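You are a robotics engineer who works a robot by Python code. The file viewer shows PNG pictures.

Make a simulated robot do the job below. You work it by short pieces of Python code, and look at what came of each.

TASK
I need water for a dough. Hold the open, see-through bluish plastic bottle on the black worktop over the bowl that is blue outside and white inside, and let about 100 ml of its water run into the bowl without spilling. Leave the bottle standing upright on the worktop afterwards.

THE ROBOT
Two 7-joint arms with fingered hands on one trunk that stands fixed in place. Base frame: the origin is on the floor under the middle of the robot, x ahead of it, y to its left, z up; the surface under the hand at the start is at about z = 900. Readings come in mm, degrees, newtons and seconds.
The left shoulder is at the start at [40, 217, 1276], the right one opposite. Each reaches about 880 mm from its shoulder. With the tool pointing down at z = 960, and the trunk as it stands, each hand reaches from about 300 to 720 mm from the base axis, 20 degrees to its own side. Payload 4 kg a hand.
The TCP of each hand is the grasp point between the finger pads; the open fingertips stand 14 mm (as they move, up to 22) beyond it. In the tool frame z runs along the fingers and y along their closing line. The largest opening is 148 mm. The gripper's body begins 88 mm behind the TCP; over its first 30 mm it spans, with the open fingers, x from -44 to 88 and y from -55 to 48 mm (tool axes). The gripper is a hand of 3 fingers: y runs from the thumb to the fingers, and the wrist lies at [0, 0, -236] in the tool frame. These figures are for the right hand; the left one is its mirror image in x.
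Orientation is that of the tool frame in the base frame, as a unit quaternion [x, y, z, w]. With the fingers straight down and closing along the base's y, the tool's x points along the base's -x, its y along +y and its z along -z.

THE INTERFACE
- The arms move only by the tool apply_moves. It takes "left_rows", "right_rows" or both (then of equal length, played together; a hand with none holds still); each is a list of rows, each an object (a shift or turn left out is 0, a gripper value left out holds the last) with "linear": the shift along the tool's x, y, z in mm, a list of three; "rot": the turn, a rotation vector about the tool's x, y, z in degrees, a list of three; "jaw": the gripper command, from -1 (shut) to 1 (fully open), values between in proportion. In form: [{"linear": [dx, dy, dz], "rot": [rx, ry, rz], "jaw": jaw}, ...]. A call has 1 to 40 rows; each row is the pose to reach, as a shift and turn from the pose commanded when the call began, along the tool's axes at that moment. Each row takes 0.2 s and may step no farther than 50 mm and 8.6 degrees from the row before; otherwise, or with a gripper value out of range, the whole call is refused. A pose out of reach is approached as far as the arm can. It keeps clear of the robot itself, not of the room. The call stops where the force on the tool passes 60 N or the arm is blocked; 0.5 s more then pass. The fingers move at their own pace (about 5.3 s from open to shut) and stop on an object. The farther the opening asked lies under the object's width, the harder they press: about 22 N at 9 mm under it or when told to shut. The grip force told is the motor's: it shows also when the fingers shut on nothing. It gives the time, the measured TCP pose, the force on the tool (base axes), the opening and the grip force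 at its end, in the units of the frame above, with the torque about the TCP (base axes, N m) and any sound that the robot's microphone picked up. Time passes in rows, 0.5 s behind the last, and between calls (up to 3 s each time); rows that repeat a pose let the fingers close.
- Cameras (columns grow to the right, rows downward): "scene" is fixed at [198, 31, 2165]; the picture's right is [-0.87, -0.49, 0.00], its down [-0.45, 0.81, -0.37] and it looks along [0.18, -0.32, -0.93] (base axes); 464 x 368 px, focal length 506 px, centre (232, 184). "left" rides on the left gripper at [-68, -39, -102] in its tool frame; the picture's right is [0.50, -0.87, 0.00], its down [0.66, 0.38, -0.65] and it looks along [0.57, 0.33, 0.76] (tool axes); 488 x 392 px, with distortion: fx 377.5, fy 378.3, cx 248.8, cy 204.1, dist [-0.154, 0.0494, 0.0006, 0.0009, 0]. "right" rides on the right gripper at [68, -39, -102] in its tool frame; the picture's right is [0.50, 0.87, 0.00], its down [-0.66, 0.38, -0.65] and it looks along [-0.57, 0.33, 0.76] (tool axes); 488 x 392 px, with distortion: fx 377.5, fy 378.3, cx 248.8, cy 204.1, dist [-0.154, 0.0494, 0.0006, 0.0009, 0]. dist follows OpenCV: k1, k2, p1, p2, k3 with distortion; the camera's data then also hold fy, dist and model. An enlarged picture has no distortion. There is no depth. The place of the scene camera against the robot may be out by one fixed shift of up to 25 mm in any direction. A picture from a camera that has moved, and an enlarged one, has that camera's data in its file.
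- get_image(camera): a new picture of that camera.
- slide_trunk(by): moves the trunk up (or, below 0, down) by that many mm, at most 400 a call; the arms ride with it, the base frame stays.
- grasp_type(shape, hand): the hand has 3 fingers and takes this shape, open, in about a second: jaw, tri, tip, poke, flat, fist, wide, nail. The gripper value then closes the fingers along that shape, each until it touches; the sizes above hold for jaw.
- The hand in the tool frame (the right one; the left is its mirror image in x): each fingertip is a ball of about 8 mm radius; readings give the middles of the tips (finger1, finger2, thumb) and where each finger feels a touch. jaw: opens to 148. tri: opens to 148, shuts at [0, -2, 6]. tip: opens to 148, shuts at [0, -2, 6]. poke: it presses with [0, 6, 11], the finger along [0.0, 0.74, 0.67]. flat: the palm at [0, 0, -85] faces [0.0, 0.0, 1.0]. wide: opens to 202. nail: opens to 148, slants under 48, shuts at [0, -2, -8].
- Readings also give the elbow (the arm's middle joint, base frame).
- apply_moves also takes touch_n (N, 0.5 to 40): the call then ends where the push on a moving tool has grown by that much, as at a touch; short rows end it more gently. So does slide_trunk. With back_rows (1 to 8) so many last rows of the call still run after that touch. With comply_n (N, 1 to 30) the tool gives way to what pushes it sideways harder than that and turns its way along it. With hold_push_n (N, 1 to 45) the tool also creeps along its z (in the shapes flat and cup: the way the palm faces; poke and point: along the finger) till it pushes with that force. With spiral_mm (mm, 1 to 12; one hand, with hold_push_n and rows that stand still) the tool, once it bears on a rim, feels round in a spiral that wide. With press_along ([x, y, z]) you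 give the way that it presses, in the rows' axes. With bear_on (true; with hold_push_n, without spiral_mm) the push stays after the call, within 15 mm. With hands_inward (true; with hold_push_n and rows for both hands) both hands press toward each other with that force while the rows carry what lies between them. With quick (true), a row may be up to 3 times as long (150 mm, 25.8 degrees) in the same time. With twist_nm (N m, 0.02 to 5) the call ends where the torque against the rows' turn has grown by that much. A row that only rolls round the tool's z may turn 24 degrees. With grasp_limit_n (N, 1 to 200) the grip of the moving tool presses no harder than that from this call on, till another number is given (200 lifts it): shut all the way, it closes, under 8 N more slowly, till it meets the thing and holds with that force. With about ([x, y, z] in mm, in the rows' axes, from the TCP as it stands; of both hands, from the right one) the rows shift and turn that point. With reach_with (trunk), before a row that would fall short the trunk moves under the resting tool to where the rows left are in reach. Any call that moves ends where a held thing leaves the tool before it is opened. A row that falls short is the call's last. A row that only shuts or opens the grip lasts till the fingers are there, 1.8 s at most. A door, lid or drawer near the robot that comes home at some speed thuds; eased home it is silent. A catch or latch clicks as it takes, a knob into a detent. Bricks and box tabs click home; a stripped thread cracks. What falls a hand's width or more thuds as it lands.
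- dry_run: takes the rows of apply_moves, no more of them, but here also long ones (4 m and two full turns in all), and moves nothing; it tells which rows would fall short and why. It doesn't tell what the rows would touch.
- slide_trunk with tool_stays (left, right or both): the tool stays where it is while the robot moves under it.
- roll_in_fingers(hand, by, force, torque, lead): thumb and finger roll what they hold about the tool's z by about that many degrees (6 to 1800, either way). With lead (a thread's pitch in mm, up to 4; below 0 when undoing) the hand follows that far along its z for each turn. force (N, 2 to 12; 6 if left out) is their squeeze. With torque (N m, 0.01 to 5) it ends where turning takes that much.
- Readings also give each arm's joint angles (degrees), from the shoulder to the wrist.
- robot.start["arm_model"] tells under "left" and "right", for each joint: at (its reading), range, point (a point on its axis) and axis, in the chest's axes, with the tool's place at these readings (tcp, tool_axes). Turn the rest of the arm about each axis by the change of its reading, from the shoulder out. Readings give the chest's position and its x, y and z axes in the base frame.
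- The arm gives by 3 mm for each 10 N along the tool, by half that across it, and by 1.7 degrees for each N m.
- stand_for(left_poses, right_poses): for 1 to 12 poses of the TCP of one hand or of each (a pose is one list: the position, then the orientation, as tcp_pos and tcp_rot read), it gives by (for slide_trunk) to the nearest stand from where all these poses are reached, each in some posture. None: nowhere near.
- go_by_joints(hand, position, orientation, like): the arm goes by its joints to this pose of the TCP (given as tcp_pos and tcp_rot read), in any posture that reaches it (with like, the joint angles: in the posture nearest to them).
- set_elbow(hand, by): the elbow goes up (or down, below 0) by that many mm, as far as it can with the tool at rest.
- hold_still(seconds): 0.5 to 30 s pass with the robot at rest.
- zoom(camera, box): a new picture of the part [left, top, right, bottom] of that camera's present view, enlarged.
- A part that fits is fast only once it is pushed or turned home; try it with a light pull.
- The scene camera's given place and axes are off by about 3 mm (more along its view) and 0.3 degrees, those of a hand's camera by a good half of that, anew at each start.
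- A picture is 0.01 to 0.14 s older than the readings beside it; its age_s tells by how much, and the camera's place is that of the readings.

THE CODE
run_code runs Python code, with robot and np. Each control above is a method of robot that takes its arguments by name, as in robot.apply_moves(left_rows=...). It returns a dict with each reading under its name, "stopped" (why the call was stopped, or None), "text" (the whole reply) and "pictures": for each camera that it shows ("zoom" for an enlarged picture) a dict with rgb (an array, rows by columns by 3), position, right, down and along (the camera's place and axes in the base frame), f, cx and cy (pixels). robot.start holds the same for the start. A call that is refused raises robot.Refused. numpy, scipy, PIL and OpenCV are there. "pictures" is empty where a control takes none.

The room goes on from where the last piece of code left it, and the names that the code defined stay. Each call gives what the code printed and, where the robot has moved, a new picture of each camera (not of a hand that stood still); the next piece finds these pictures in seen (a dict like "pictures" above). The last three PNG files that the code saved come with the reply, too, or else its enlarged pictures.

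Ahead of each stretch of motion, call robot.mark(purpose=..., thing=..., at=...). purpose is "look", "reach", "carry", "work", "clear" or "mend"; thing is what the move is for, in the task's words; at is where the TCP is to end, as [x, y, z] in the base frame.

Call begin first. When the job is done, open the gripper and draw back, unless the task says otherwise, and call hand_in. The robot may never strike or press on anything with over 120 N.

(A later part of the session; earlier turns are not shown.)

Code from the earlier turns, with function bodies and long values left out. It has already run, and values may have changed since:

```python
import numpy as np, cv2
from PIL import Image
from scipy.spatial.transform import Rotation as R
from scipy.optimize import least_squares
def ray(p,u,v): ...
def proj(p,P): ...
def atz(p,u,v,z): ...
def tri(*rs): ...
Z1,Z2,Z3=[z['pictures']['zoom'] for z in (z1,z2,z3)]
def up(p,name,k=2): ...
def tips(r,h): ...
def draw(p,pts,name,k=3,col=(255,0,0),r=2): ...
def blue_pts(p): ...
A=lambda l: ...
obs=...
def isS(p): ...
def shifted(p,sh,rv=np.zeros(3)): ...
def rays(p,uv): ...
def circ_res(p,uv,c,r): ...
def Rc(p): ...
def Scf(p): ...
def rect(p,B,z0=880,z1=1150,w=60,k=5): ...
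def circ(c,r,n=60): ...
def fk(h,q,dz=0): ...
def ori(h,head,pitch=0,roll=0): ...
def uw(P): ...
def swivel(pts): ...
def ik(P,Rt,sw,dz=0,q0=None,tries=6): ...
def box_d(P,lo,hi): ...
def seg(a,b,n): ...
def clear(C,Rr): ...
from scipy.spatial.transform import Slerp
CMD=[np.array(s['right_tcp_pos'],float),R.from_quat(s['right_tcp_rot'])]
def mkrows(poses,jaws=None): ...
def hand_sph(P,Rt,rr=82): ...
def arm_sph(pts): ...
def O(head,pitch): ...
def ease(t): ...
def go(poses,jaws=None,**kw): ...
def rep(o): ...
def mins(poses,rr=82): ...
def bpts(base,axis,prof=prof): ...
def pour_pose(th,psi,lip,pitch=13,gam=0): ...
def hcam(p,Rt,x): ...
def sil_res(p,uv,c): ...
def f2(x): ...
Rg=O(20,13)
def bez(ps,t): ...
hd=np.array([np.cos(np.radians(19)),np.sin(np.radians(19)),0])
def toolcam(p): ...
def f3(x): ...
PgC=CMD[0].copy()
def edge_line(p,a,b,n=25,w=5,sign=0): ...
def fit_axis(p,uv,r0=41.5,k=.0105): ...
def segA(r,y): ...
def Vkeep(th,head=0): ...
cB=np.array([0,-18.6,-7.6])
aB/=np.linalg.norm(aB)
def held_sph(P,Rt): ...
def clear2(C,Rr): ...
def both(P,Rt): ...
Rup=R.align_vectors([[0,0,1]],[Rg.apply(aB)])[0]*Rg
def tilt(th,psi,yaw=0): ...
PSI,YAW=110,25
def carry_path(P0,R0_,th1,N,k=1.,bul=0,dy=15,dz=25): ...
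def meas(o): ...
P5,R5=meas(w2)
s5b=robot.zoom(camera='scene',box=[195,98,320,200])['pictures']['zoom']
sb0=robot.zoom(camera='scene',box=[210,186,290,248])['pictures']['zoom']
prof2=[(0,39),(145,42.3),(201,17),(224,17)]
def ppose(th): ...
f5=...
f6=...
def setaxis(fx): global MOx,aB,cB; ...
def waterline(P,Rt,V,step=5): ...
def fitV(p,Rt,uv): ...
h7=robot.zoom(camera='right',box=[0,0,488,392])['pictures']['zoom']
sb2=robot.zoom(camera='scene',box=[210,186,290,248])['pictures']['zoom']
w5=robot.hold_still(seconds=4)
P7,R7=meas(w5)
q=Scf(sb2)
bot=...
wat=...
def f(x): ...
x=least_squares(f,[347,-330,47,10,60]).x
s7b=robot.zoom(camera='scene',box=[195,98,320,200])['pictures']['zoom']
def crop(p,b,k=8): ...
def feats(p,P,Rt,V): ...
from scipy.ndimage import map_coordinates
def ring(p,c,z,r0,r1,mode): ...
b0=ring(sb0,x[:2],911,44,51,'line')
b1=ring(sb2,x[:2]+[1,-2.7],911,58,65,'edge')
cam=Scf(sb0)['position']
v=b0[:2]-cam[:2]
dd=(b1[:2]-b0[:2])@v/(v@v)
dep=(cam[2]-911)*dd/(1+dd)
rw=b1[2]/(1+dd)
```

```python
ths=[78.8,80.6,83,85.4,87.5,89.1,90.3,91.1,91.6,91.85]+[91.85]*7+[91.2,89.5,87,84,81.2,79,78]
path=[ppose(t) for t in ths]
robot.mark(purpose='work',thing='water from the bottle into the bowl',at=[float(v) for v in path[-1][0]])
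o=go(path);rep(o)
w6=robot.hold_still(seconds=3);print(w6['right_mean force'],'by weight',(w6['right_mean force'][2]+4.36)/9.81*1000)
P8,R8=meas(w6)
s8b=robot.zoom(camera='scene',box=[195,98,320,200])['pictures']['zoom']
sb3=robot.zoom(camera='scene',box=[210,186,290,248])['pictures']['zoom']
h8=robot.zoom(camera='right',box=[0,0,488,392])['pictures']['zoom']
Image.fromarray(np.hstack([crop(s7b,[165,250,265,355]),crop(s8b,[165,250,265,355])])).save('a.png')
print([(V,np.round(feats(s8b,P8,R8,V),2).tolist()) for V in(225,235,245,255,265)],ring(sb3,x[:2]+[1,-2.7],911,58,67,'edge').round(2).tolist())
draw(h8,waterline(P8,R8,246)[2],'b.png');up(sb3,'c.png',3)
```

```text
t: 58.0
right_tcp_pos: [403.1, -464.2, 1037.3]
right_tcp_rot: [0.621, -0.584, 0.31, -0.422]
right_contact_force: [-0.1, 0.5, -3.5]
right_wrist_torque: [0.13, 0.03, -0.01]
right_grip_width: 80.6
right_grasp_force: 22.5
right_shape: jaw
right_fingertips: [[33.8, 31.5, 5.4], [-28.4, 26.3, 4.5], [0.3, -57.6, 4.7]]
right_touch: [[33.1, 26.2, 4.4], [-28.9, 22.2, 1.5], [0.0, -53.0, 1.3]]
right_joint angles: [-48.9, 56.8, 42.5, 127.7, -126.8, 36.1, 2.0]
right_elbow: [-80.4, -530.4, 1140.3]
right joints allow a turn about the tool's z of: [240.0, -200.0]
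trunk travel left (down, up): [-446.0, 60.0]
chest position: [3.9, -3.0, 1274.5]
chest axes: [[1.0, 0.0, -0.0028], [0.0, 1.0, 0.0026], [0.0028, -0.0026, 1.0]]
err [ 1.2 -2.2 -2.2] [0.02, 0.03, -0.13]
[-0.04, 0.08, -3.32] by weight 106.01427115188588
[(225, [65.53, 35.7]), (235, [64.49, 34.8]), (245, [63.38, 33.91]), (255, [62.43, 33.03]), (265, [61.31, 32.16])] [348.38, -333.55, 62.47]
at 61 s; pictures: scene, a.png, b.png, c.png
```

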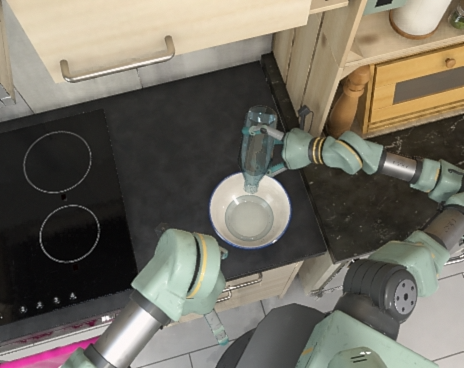

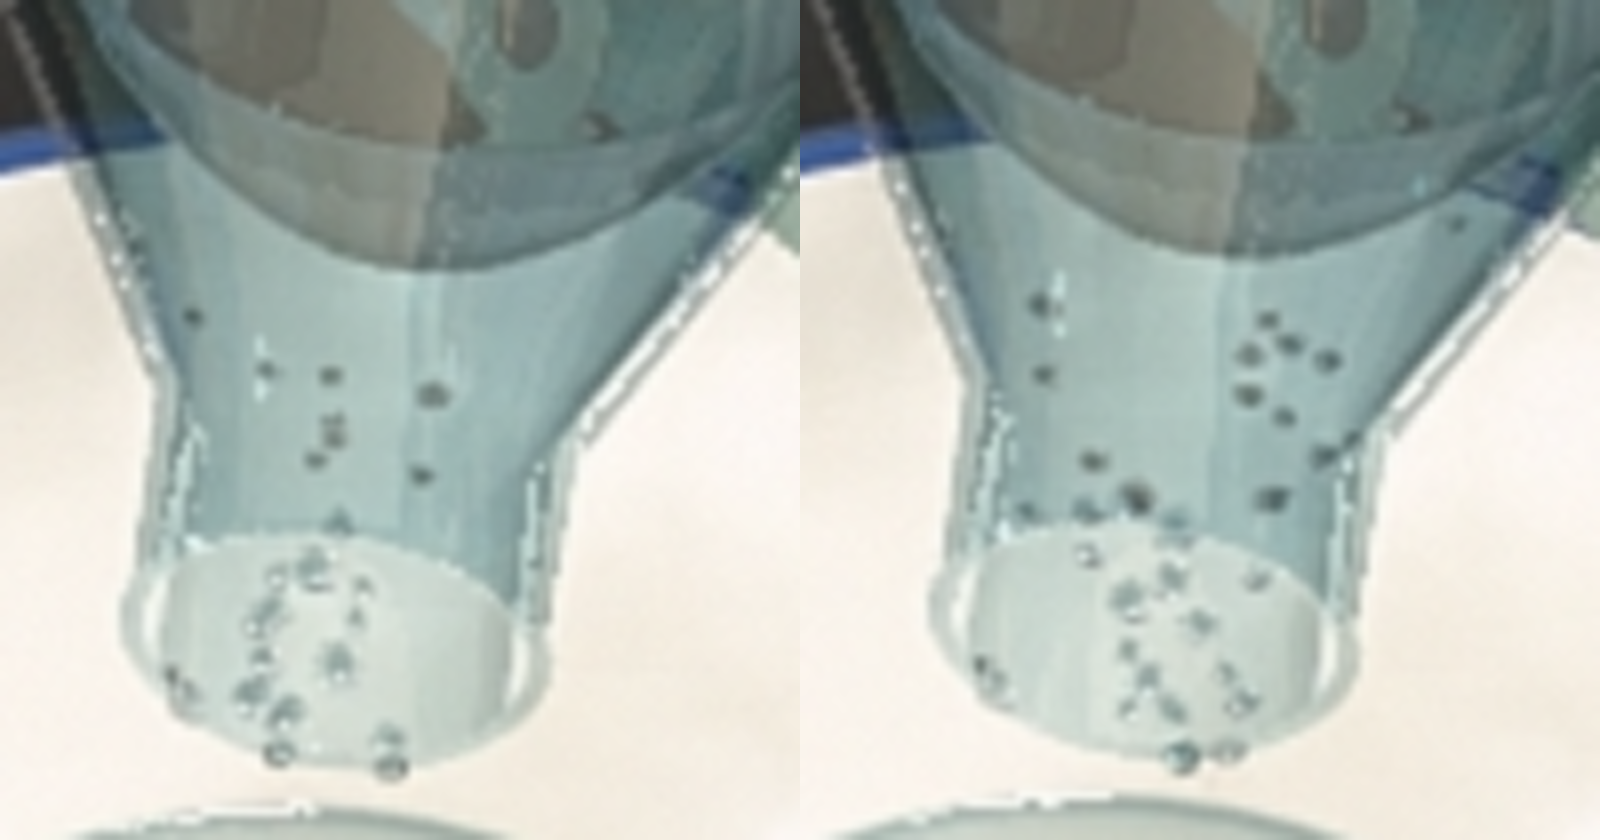

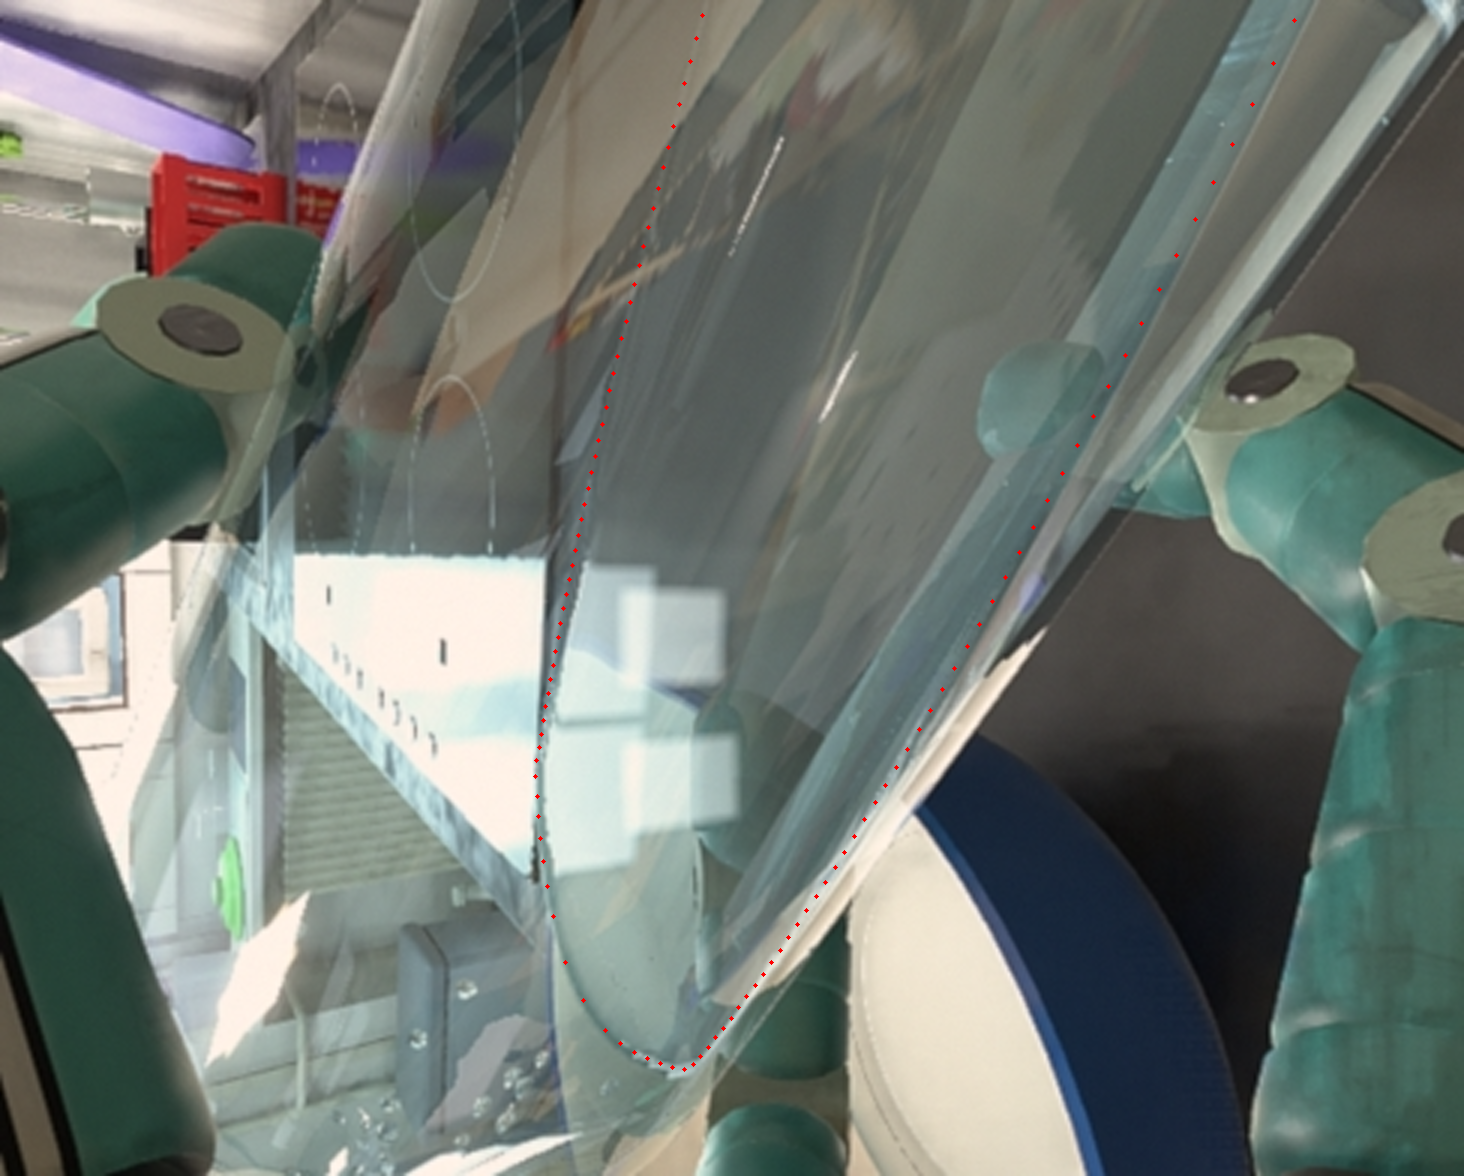

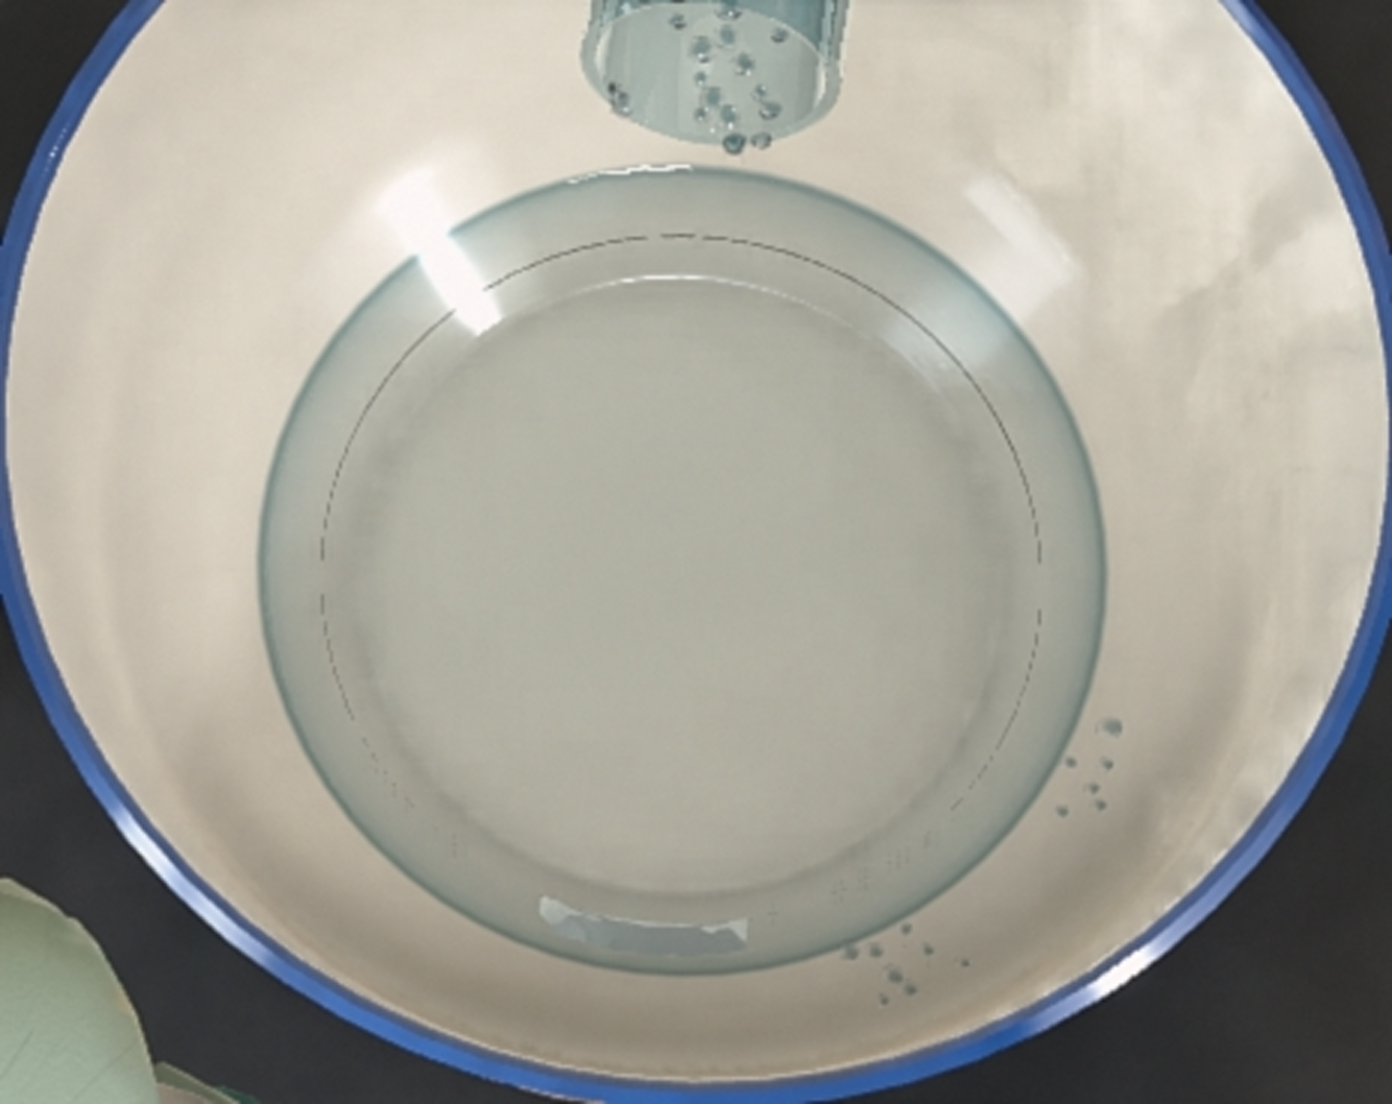

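```python
aF=np.array([-1,np.tan(np.radians(-.65)),-np.tan(np.radians(15.2))]);aF/=np.linalg.norm(aF)
Rd=R.align_vectors([[0,0,1]],[Rg.apply(aF)])[0]*Rg
cD=PgC+Rg.apply([0,-16.4,-7.3]);PD=cD-Rd.apply(cB);print(cD,PD)
c1=CMD[0]+CMD[1].apply(cB);cE=cD+[0,0,12];corr=(Rd*Rup.inv()).as_rotvec();N=27;path=[]
for i in range(1,N+1):
    t=ease(i/N);c=bez([c1,c1*.7+cE*.3+[0,20,45],c1*.35+cE*.65+[0,30,70],cE+[0,0,55],cE],t)
    k=np.clip((cE[0]-c[0])/(cE[0]-c1[0]),0,1)
    Rt=R.from_rotvec(corr*(1-k))*tilt(78*k,PSI,YAW*k);path.append((c-Rt.apply(cB),Rt))
q=np.array(w6['right_joint angles'])
for P,Rt in path[::2]:
    q_=ik(P,Rt,78,0,q,tries=1)
    if q_ is not None:q=q_
    print(P,[(c['bowl'],c['shelf'],c['top']) for c in both(P,Rt)],q_,clear(*arm_sph(fk('right',q)[2]))['shelf'])
d=robot.dry_run(right_rows=mkrows(path+[(PD-[0,0,5],Rd)]));print(d['text'])
okc=min(min(a['bowl'],b['bowl'],a['shelf'],b['shelf']) for a,b in(both(*p) for p in path));print(okc)
if 'every row' in d['text'] and okc>=14:
    robot.mark(purpose='carry',thing='bluish plastic bottle',at=[float(v) for v in PD])
    o=go(path);rep(o)
    h9=robot.zoom(camera='right',box=[0,0,488,392])['pictures']['zoom'];up(h9,'a.png',3)
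    s9=robot.zoom(camera='scene',box=[130,90,240,180])['pictures']['zoom'];up(s9,'b.png',3)
```

```text
[ 622.1 -403.3  992. ] [ 625.6 -386.9  989.4]
[ 403.  -461.3 1040. ] [(16, 34, 92), (31, 89, 96)] [ -46.4   56.    41.4  127.2 -126.    37.9   -0. ] 81
[ 411.  -455.9 1043.5] [(21, 41, 93), (36, 98, 96)] [ -45.    57.4   40.1  126.7 -125.1   37.4    3. ] 76
[ 426.3 -446.1 1049.4] [(31, 49, 95), (44, 116, 95)] [ -42.    59.7   37.2  125.5 -123.5   36.2    8.7] 66
[ 447.7 -433.6 1056.2] [(44, 42, 96), (53, 139, 92)] [ -36.8   62.6   31.9  123.6 -121.7   34.2   16.9] 56
[ 474.1 -420.  1062.2] [(49, 36, 97), (64, 168, 89)] [ -28.7   65.3   23.6  120.9 -120.2   31.2   27.3] 50
[ 503.8 -407.5 1065.8] [(46, 39, 96), (76, 199, 83)] [ -17.7   67.3   12.1  117.3 -119.6   27.5   39.5] 45
[ 534.5 -397.5 1065.7] [(52, 51, 93), (90, 230, 76)] [  -5.2   68.    -1.1  113.1 -120.2   23.8   52.9] 40
[ 563.7 -390.9 1061.1] [(60, 68, 88), (105, 258, 68)] [   6.4   67.4  -13.5  108.4 -121.6   20.4   65.8] 34
[ 588.6 -387.5 1052.1] [(62, 86, 80), (119, 281, 58)] [  15.3   65.9  -23.1  103.7 -122.5   17.6   76.2] 31
[ 607.1 -386.4 1039.9] [(63, 99, 70), (132, 297, 46)] [  20.9   64.1  -29.5   99.4 -121.7   15.3   82.3] 27
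[ 618.6 -386.5 1026.4] [(52, 108, 59), (140, 307, 33)] [  23.7   62.5  -33.1   95.9 -119.2   13.4   83.8] 28
[ 624.  -386.8 1013.8] [(42, 112, 47), (145, 312, 21)] [  24.5   61.2  -34.7   93.5 -115.8   11.9   82. ] 29
[ 625.5 -386.9 1004.8] [(35, 113, 38), (146, 313, 12)] [  24.4   60.4  -35.3   92.2 -112.7   10.9   79.2] 29
[ 625.6 -386.9 1001.4] [(32, 113, 35), (146, 313, 8)] [  24.3   60.2  -35.3   91.8 -111.4   10.5   77.9] 30
every row is in reach
right fingertips at the last pose, as now bent (base frame): [[614.0, -361.0, 948.0], [629.0, -359.0, 1010.0], [652.0, -440.0, 982.0]]
16
t: 66.9
right_tcp_pos: [627.5, -387.7, 1000.6]
right_tcp_rot: [-0.14, 0.783, 0.099, 0.598]
right_contact_force: [0.6, 0.5, -3.6]
right_wrist_torque: [0.04, 0.03, -0.01]
right_grip_width: 80.2
right_grasp_force: 21.6
right_shape: jaw
right_fingertips: [[33.4, 30.8, 5.6], [-28.0, 27.1, 4.1], [0.3, -57.6, 4.7]]
right_touch: [[33.1, 25.3, 5.3], [-29.0, 21.5, 0.3], [0.3, -52.9, 0.8]]
right_joint angles: [13.8, 39.7, 0.6, 92.9, -120.3, 42.3, 47.7]
right_elbow: [132.7, -449.9, 1012.3]
right joints allow a turn about the tool's z of: [170.0, -310.0]
trunk travel left (down, up): [-446.0, 60.0]
chest position: [5.4, -1.7, 1273.8]
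chest axes: [[1.0, 0.0, -0.004], [0.0, 1.0, 0.0022], [0.004, -0.0022, 1.0]]
err [ 1.9 -0.8 -0.8] [-0.14, 0.14, -0.28]
at 67 s; pictures: scene, right, a.png, b.png
```

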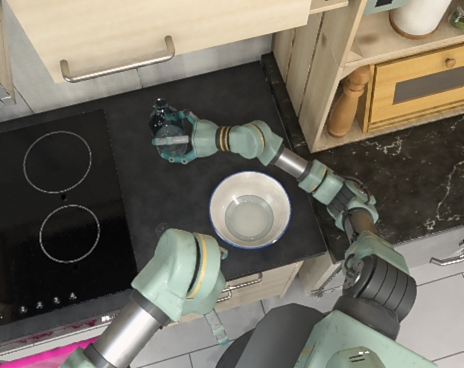

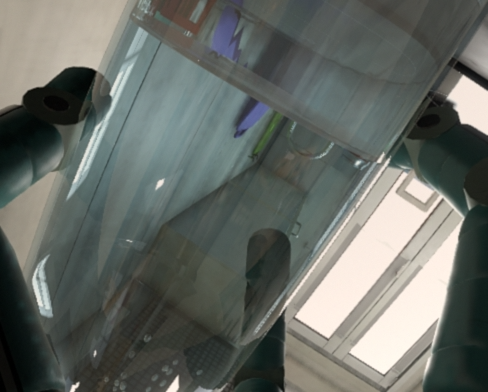

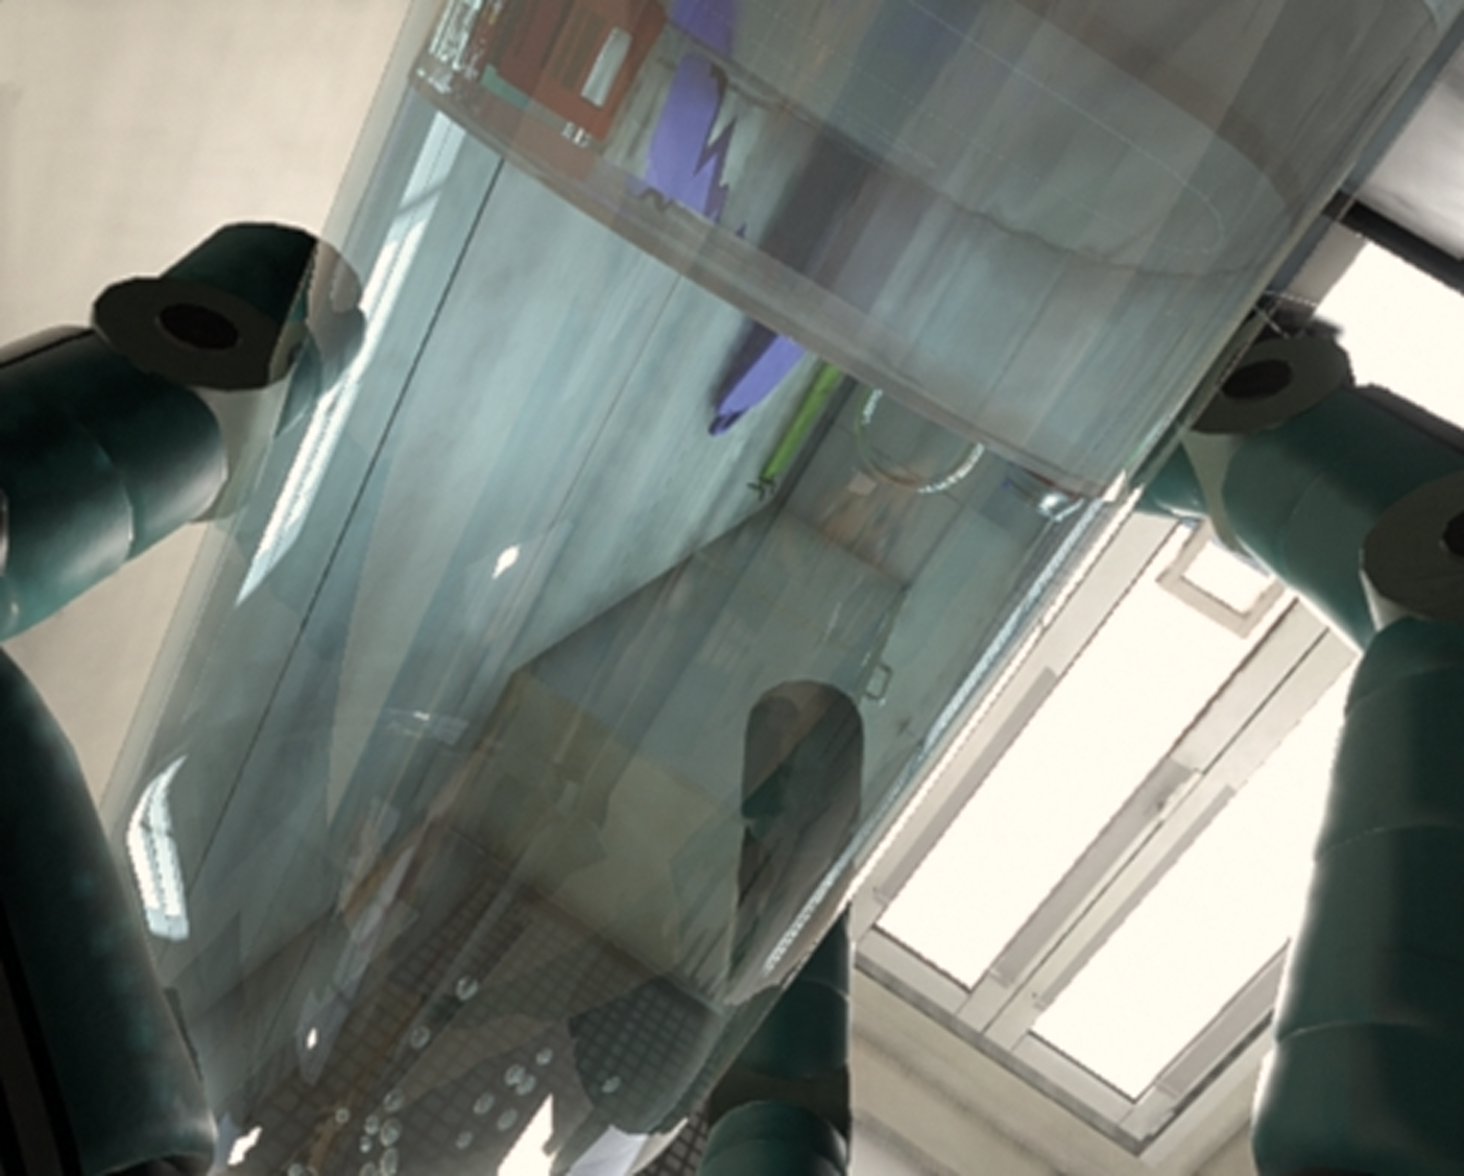

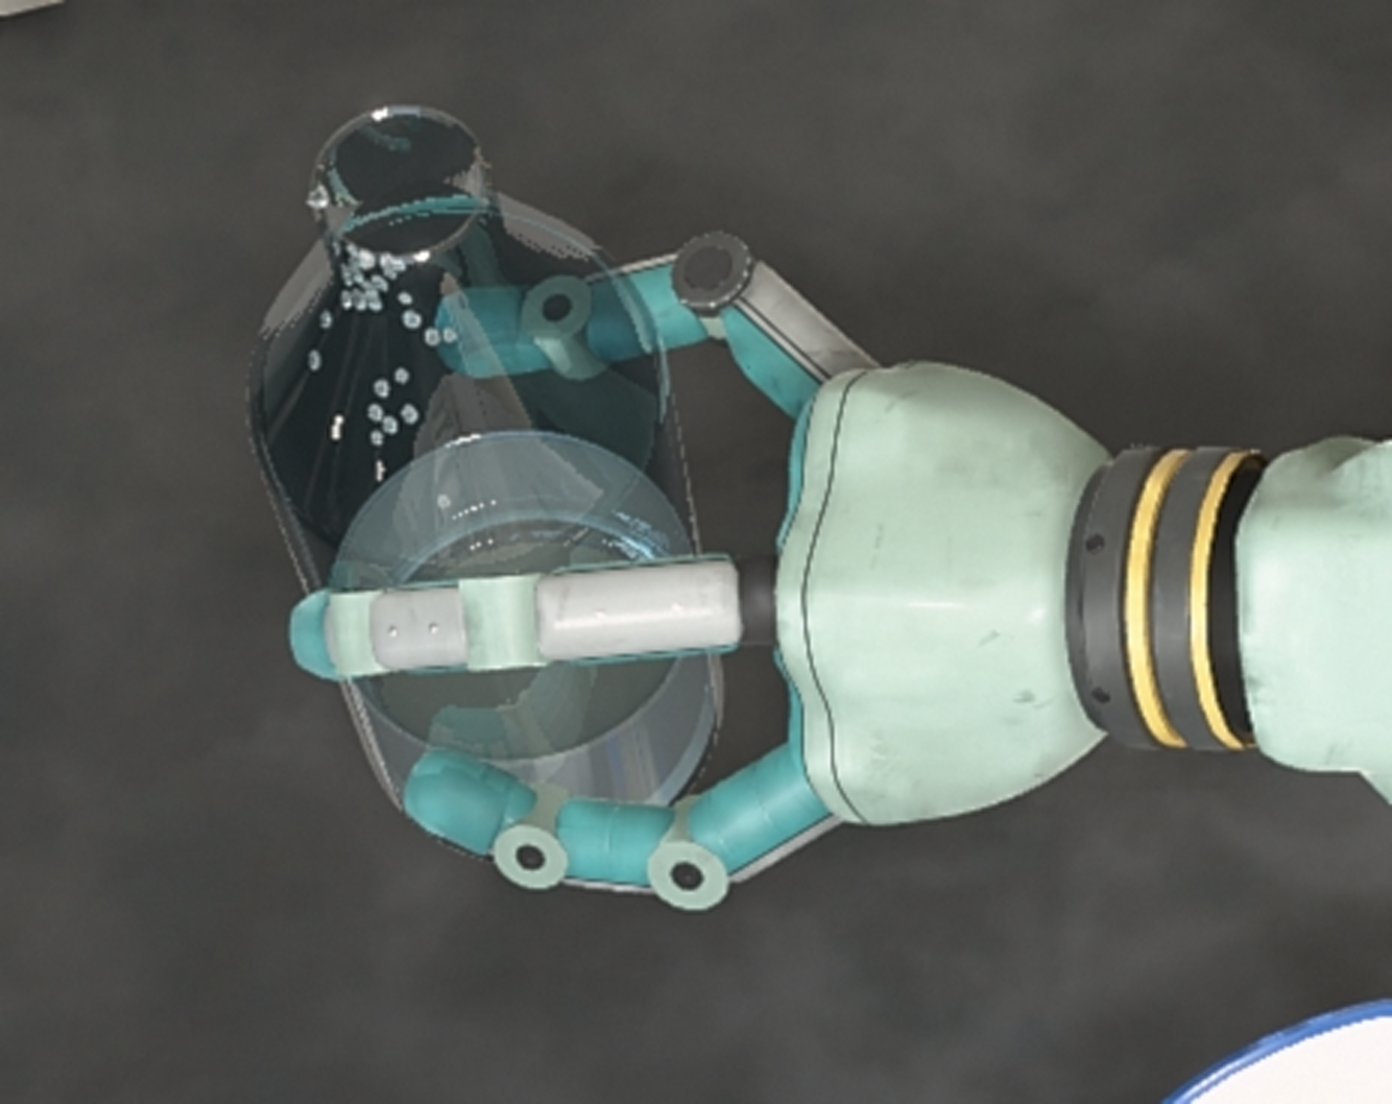

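```python
pts=fk('right',np.array(o['right_joint angles']))[2];print(swivel(pts),clear2(*arm_sph(pts-[0,0,14])))
print(fit_axis(h9,A([(413,0),(365,122),(320,232),(205,535),(152,675),(101,805),(1462,52),(1370,175),(1262,322),(1110,538),(1000,695),(900,835),(855,895)])))
robot.mark(purpose='carry',thing='bluish plastic bottle',at=[float(v) for v in PD])
Pa=CMD[0].copy()
o=go([(Pa-[0,0,d],Rd) for d in(3,6,8,9.5,11,12.5,14,15.5,17)],touch_n=3);rep(o)
```

```text
43.060592120879974 {'top': 40, 'bowl': 13, 'shelf': 71, 'cab': 249}
(array([  0. , -14.5,  -9.5]), array([-1. , -0. , -0.3]), [-0.49, -15.72], np.float64(0.11730401888598468))
t: 69.2
right_tcp_pos: [627.9, -388.5, 988.3]
right_tcp_rot: [-0.141, 0.783, 0.099, 0.598]
right_contact_force: [-0.9, 0.6, 0.0]
right_wrist_torque: [-0.02, -0.05, -0.03]
right_grip_width: 80.1
right_grasp_force: 22.3
right_shape: jaw
right_fingertips: [[33.4, 30.8, 5.6], [-28.6, 25.8, 4.3], [-0.4, -58.0, 4.2]]
right_touch: [[33.7, 26.8, 4.5], [-29.1, 21.6, 0.6], [0.0, -53.0, 0.9]]
right_joint angles: [13.6, 38.9, 0.3, 91.1, -118.3, 41.1, 45.1]
right_elbow: [137.1, -445.1, 1007.4]
right joints allow a turn about the tool's z of: [170.0, -310.0]
trunk travel left (down, up): [-445.0, 60.0]
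chest position: [4.9, -1.5, 1273.8]
chest axes: [[1.0, 0.0, -0.0036], [0.0, 1.0, 0.002], [0.0036, -0.002, 1.0]]
stopped in row 9 (right hand): the force on the tool changed by as much as was asked; the commanded pose now lies on the row's line, as far along as the tool got
err [0. 0. 0.] [0.0, 0.0, 0.0]
at 69 s; pictures: scene, right
```

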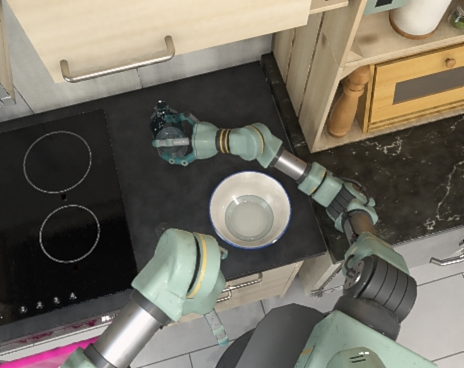

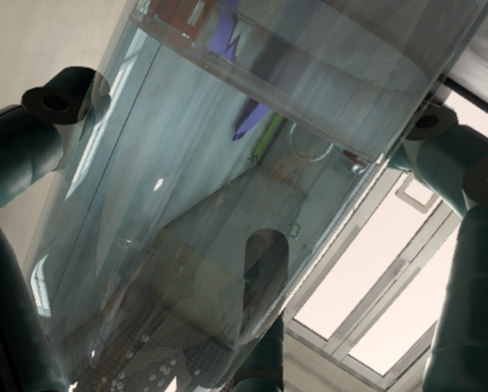

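```python
CMD[1]=Rd
Pa=CMD[0].copy();Pb=Pa+Rd.apply([0,5,0])+[0,0,8]
cc=np.array([0,-20,-9.5]);c0=Pb+Rd.apply(cc);RE=O(17,17);cE=c0-125*np.array([np.cos(np.radians(14)),np.sin(np.radians(14)),0])+[0,0,105]
sl=Slerp([0,1],R.concatenate([Rd,RE]));N=11;path=[(Pa+(Pb-Pa)*.6,Rd),(Pb,Rd)]
for i in range(1,N+1):
    t=ease(i/N);Rt=sl(t);c=bez([c0,c0-70*hd+[0,0,55],cE],t);path.append((c-Rt.apply(cc),Rt))
q=np.array(o['right_joint angles']);mn=99
for P,Rt in path[1:]:
    C,rr=hand_sph(P,Rt,82);q_=ik(P,Rt,43,0,q,tries=1);q=q if q_ is None else q_
    a_,b_=clear2(C,rr),clear2(*arm_sph(fk('right',q)[2]));g=round((np.linalg.norm(C[:,:2]-c0[:2],axis=1)-rr-42).min(),1);mn=min(mn,g,*a_.values(),*b_.values())
    print(P,g,a_,b_)
d=robot.dry_run(right_rows=mkrows(path));print(d['text'],mn)
if 'every row' in d['text'] and mn>=4:
    robot.mark(purpose='clear',thing='bluish plastic bottle',at=[float(v) for v in path[-1][0]])
    o=go([(Pa,Rd)],[.86]);rep(o)
    if o['right_grip_width']>128 and o['stopped'] is None:
        o=go(path,[.95,1]+[None]*N);rep(o)
        s10=robot.zoom(camera='scene',box=[130,85,210,175])['pictures']['zoom'];up(s10,'a.png',3)
        up(robot.zoom(camera='scene',box=[130,80,350,275])['pictures']['zoom'],'b.png',3)
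```

```text
[ 626.2 -383.8  996.2] 6.1 {'top': 10, 'bowl': 29, 'shelf': 117, 'cab': 232} {'top': 51, 'bowl': 15, 'shelf': 74, 'cab': 244}
[ 623.1 -384.9  998.8] 6.9 {'top': 12, 'bowl': 31, 'shelf': 115, 'cab': 229} {'top': 51, 'bowl': 17, 'shelf': 73, 'cab': 241}
[ 614.8 -387.7 1005.8] 9.9 {'top': 19, 'bowl': 36, 'shelf': 107, 'cab': 222} {'top': 51, 'bowl': 24, 'shelf': 71, 'cab': 234}
[ 602.6 -391.6 1016.2] 10.7 {'top': 30, 'bowl': 43, 'shelf': 96, 'cab': 211} {'top': 52, 'bowl': 34, 'shelf': 68, 'cab': 223}
[ 587.7 -396.1 1028.8] 11.9 {'top': 43, 'bowl': 46, 'shelf': 84, 'cab': 197} {'top': 53, 'bowl': 47, 'shelf': 65, 'cab': 209}
[ 571.5 -400.7 1042.8] 16.2 {'top': 57, 'bowl': 50, 'shelf': 72, 'cab': 183} {'top': 54, 'bowl': 61, 'shelf': 61, 'cab': 195}
[ 555.2 -404.8 1057.1] 24.3 {'top': 71, 'bowl': 44, 'shelf': 62, 'cab': 168} {'top': 56, 'bowl': 76, 'shelf': 59, 'cab': 180}
[ 539.8 -408.3 1070.7] 34.3 {'top': 85, 'bowl': 38, 'shelf': 54, 'cab': 155} {'top': 59, 'bowl': 91, 'shelf': 57, 'cab': 167}
[ 526.3 -410.9 1082.8] 44.3 {'top': 97, 'bowl': 38, 'shelf': 49, 'cab': 144} {'top': 62, 'bowl': 104, 'shelf': 57, 'cab': 156}
[ 515.6 -412.7 1092.4] 52.9 {'top': 107, 'bowl': 40, 'shelf': 46, 'cab': 136} {'top': 64, 'bowl': 114, 'shelf': 56, 'cab': 148}
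[ 508.5 -413.8 1098.8] 58.8 {'top': 113, 'bowl': 40, 'shelf': 46, 'cab': 130} {'top': 66, 'bowl': 121, 'shelf': 57, 'cab': 143}
[ 506.  -414.2 1101.2] 60.9 {'top': 116, 'bowl': 41, 'shelf': 45, 'cab': 129} {'top': 66, 'bowl': 124, 'shelf': 57, 'cab': 141}
every row is in reach
right fingertips at the last pose, as now bent (base frame): [[492.0, -385.0, 1067.0], [510.0, -385.0, 1127.0], [527.0, -468.0, 1099.0]] 6.1
t: 70.8
right_tcp_pos: [628.1, -388.5, 988.4]
right_tcp_rot: [-0.142, 0.782, 0.101, 0.598]
right_contact_force: [0.8, -0.7, -0.1]
right_mean force: [-0.4, -0.2, -0.35]
right_wrist_torque: [-0.01, 0.03, 0.04]
right_grip_width: 138.4
right_grasp_force: 0.0
right_shape: jaw
right_fingertips: [[66.2, 39.0, 5.8], [-67.2, 38.0, 5.9], [-0.1, -76.1, 5.9]]
right_joint angles: [13.6, 38.9, 0.3, 91.0, -118.2, 41.1, 45.0]
right_elbow: [137.1, -445.1, 1007.4]
right joints allow a turn about the tool's z of: [170.0, -310.0]
trunk travel left (down, up): [-445.0, 60.0]
chest position: [4.9, -1.4, 1273.8]
chest axes: [[1.0, 0.0, -0.0036], [0.0, 1.0, 0.0019], [0.0036, -0.0019, 1.0]]
err [0.2 0.  0.1] [-0.09, 0.08, 0.05]
t: 73.9
right_tcp_pos: [504.3, -413.4, 1100.5]
right_tcp_rot: [-0.117, 0.795, 0.087, 0.589]
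right_contact_force: [0.7, -0.2, 0.2]
right_wrist_torque: [0.0, 0.01, 0.0]
right_grip_width: 147.7
right_grasp_force: 0.1
right_shape: jaw
right_fingertips: [[71.3, 41.0, 6.1], [-71.0, 40.9, 6.2], [0.2, -81.4, 5.9]]
right_joint angles: [-7.5, 49.4, 24.3, 121.9, -128.9, 55.2, 69.1]
right_elbow: [34.6, -501.0, 1046.4]
right joints allow a turn about the tool's z of: [150.0, -310.0]
trunk travel left (down, up): [-445.0, 60.0]
chest position: [4.1, -2.7, 1274.2]
chest axes: [[1.0, 0.0, -0.003], [0.0, 1.0, 0.0021], [0.003, -0.0021, 1.0]]
err [-1.7  0.8 -0.7] [0.05, -0.06, -0.23]
at 74 s; pictures: scene, right, a.png, b.png
```

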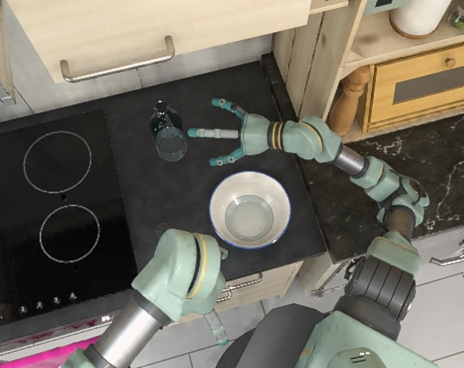

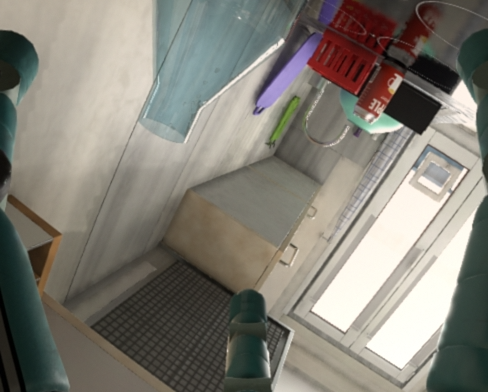

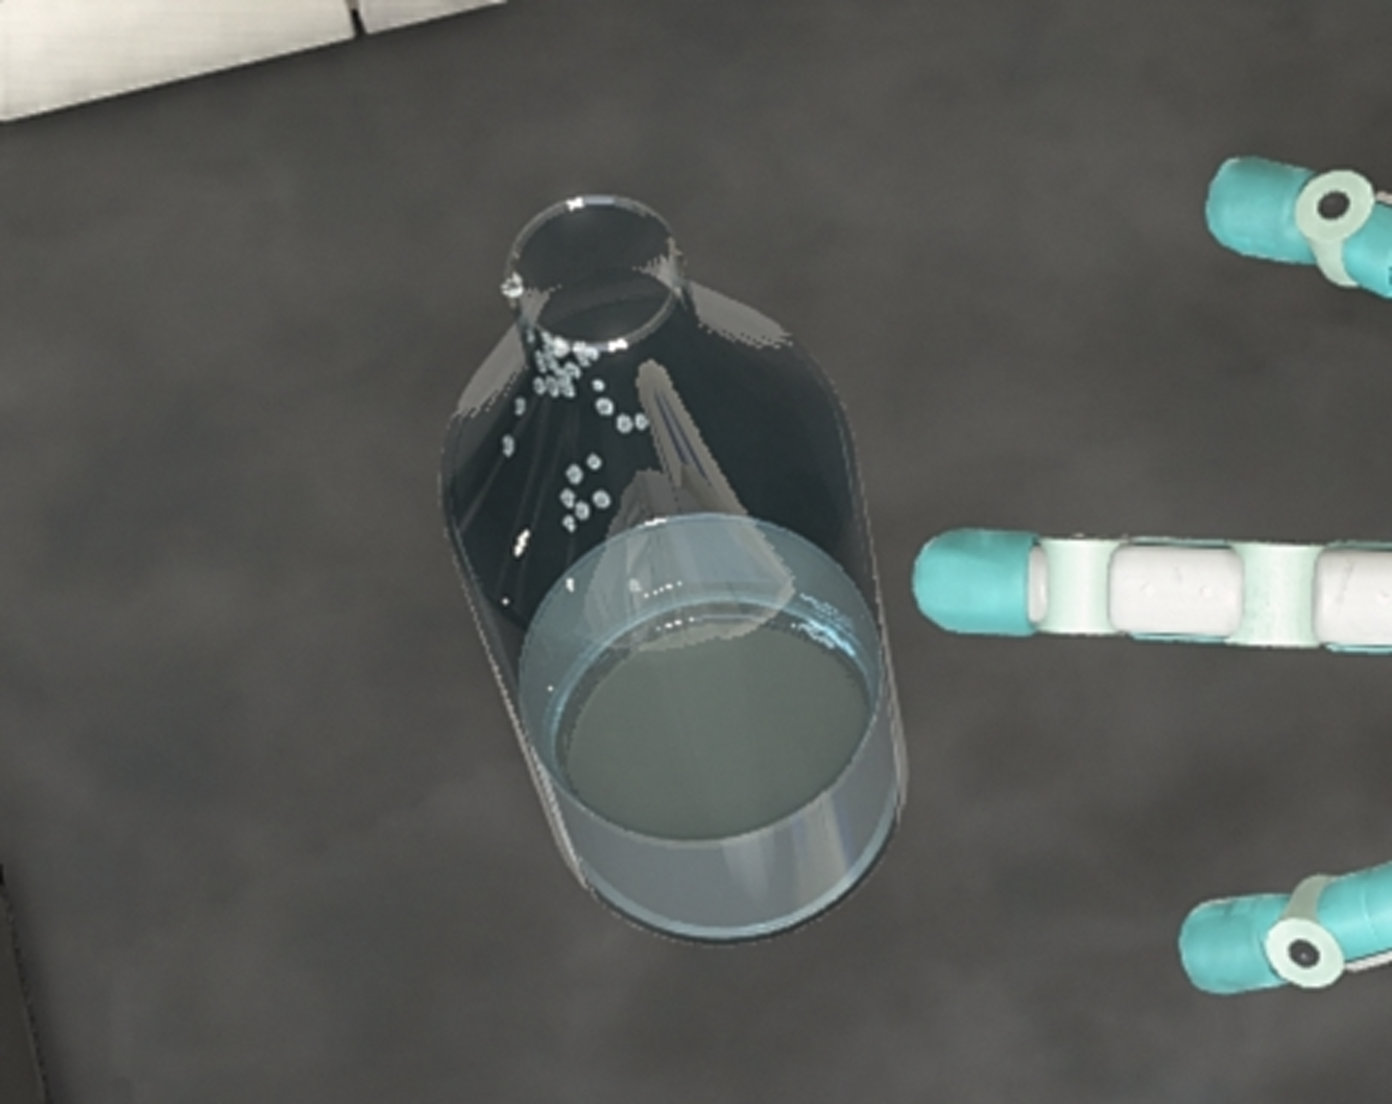

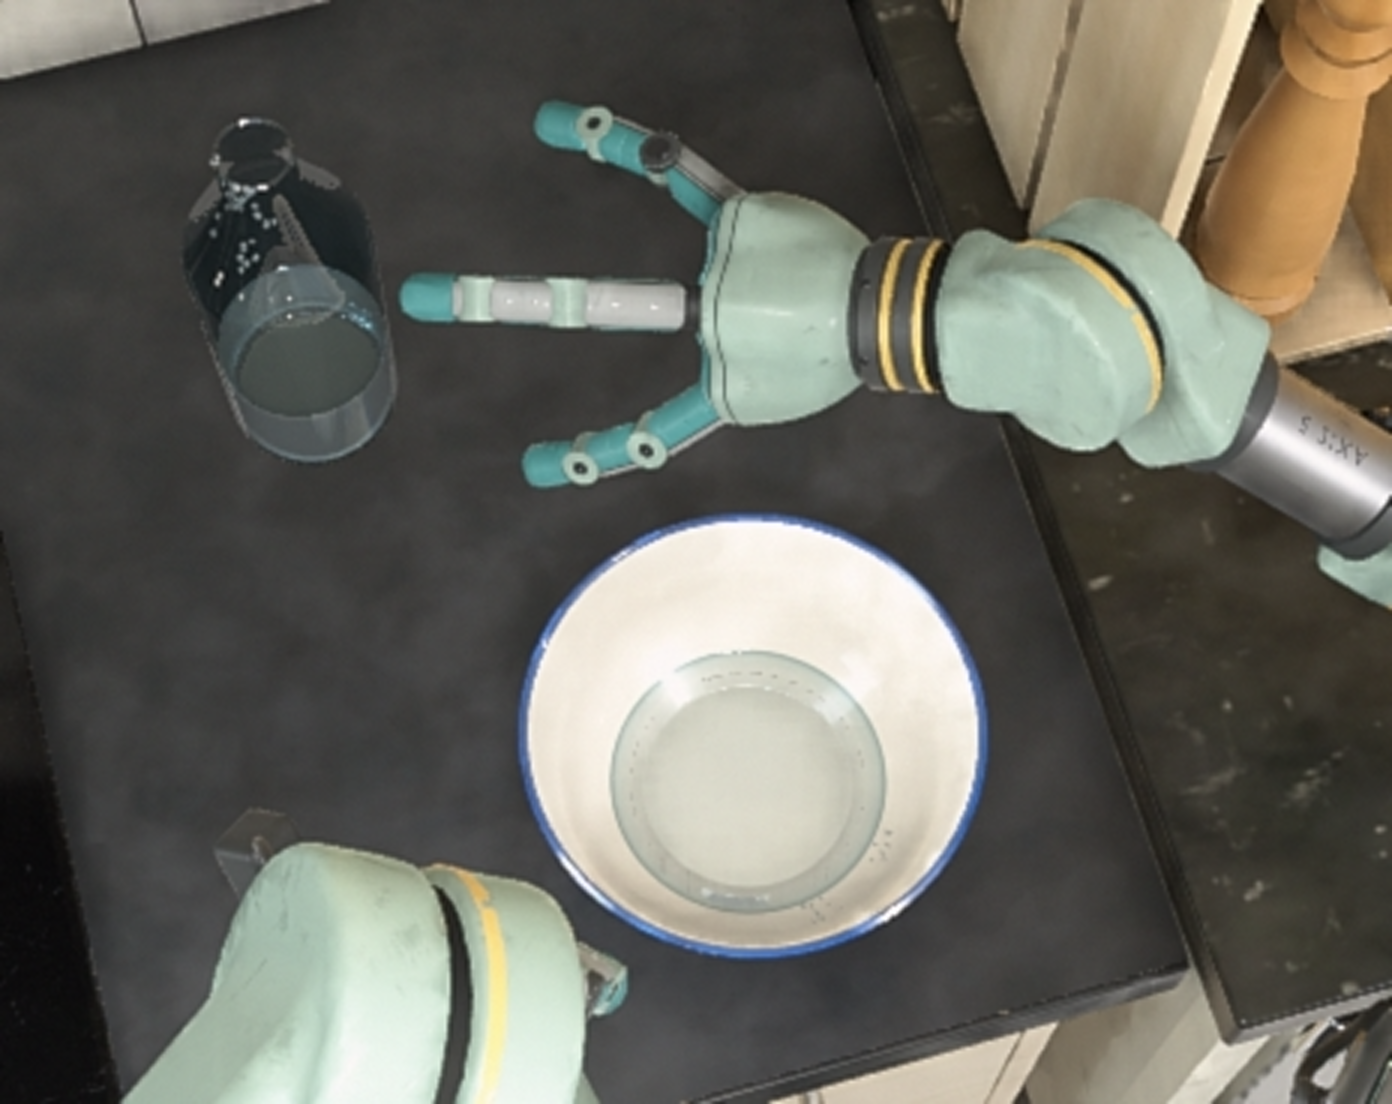

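```python
def level(p,mouth,wat):
    q=Scf(p)
    return least_squares(lambda x:np.r_[circ_res(q,mouth,np.array([x[0],x[1],1130]),x[2]),circ_res(q,wat,np.array([x[0],x[1],x[3]]),x[4])],[624,-403,16,970,38]).x
l0=level(Z1,obs['mouth'][0][1],obs['water'][0][1])
l1=level(s10,obs['mouth'][0][1]+A([5.5,-5.5]),A([(519,680),(560,580),(640,525),(710,514),(805,543),(865,610),(880,680),(840,778),(765,829),(695,840),(610,818),(545,758)]))
print(l0,l1,'ml',(l0[3]-l1[3])*np.pi*l0[4]*l1[4]/1000)
```

```text
[ 623.7 -403.4   16.   981.9   38.6] [ 623.2 -405.1   16.   960.6   38.4] ml 99.09629817475869
at 74 s; pictures: none, as the robot has not moved
```

Request:
hand_in()

```text
Handed in.
```

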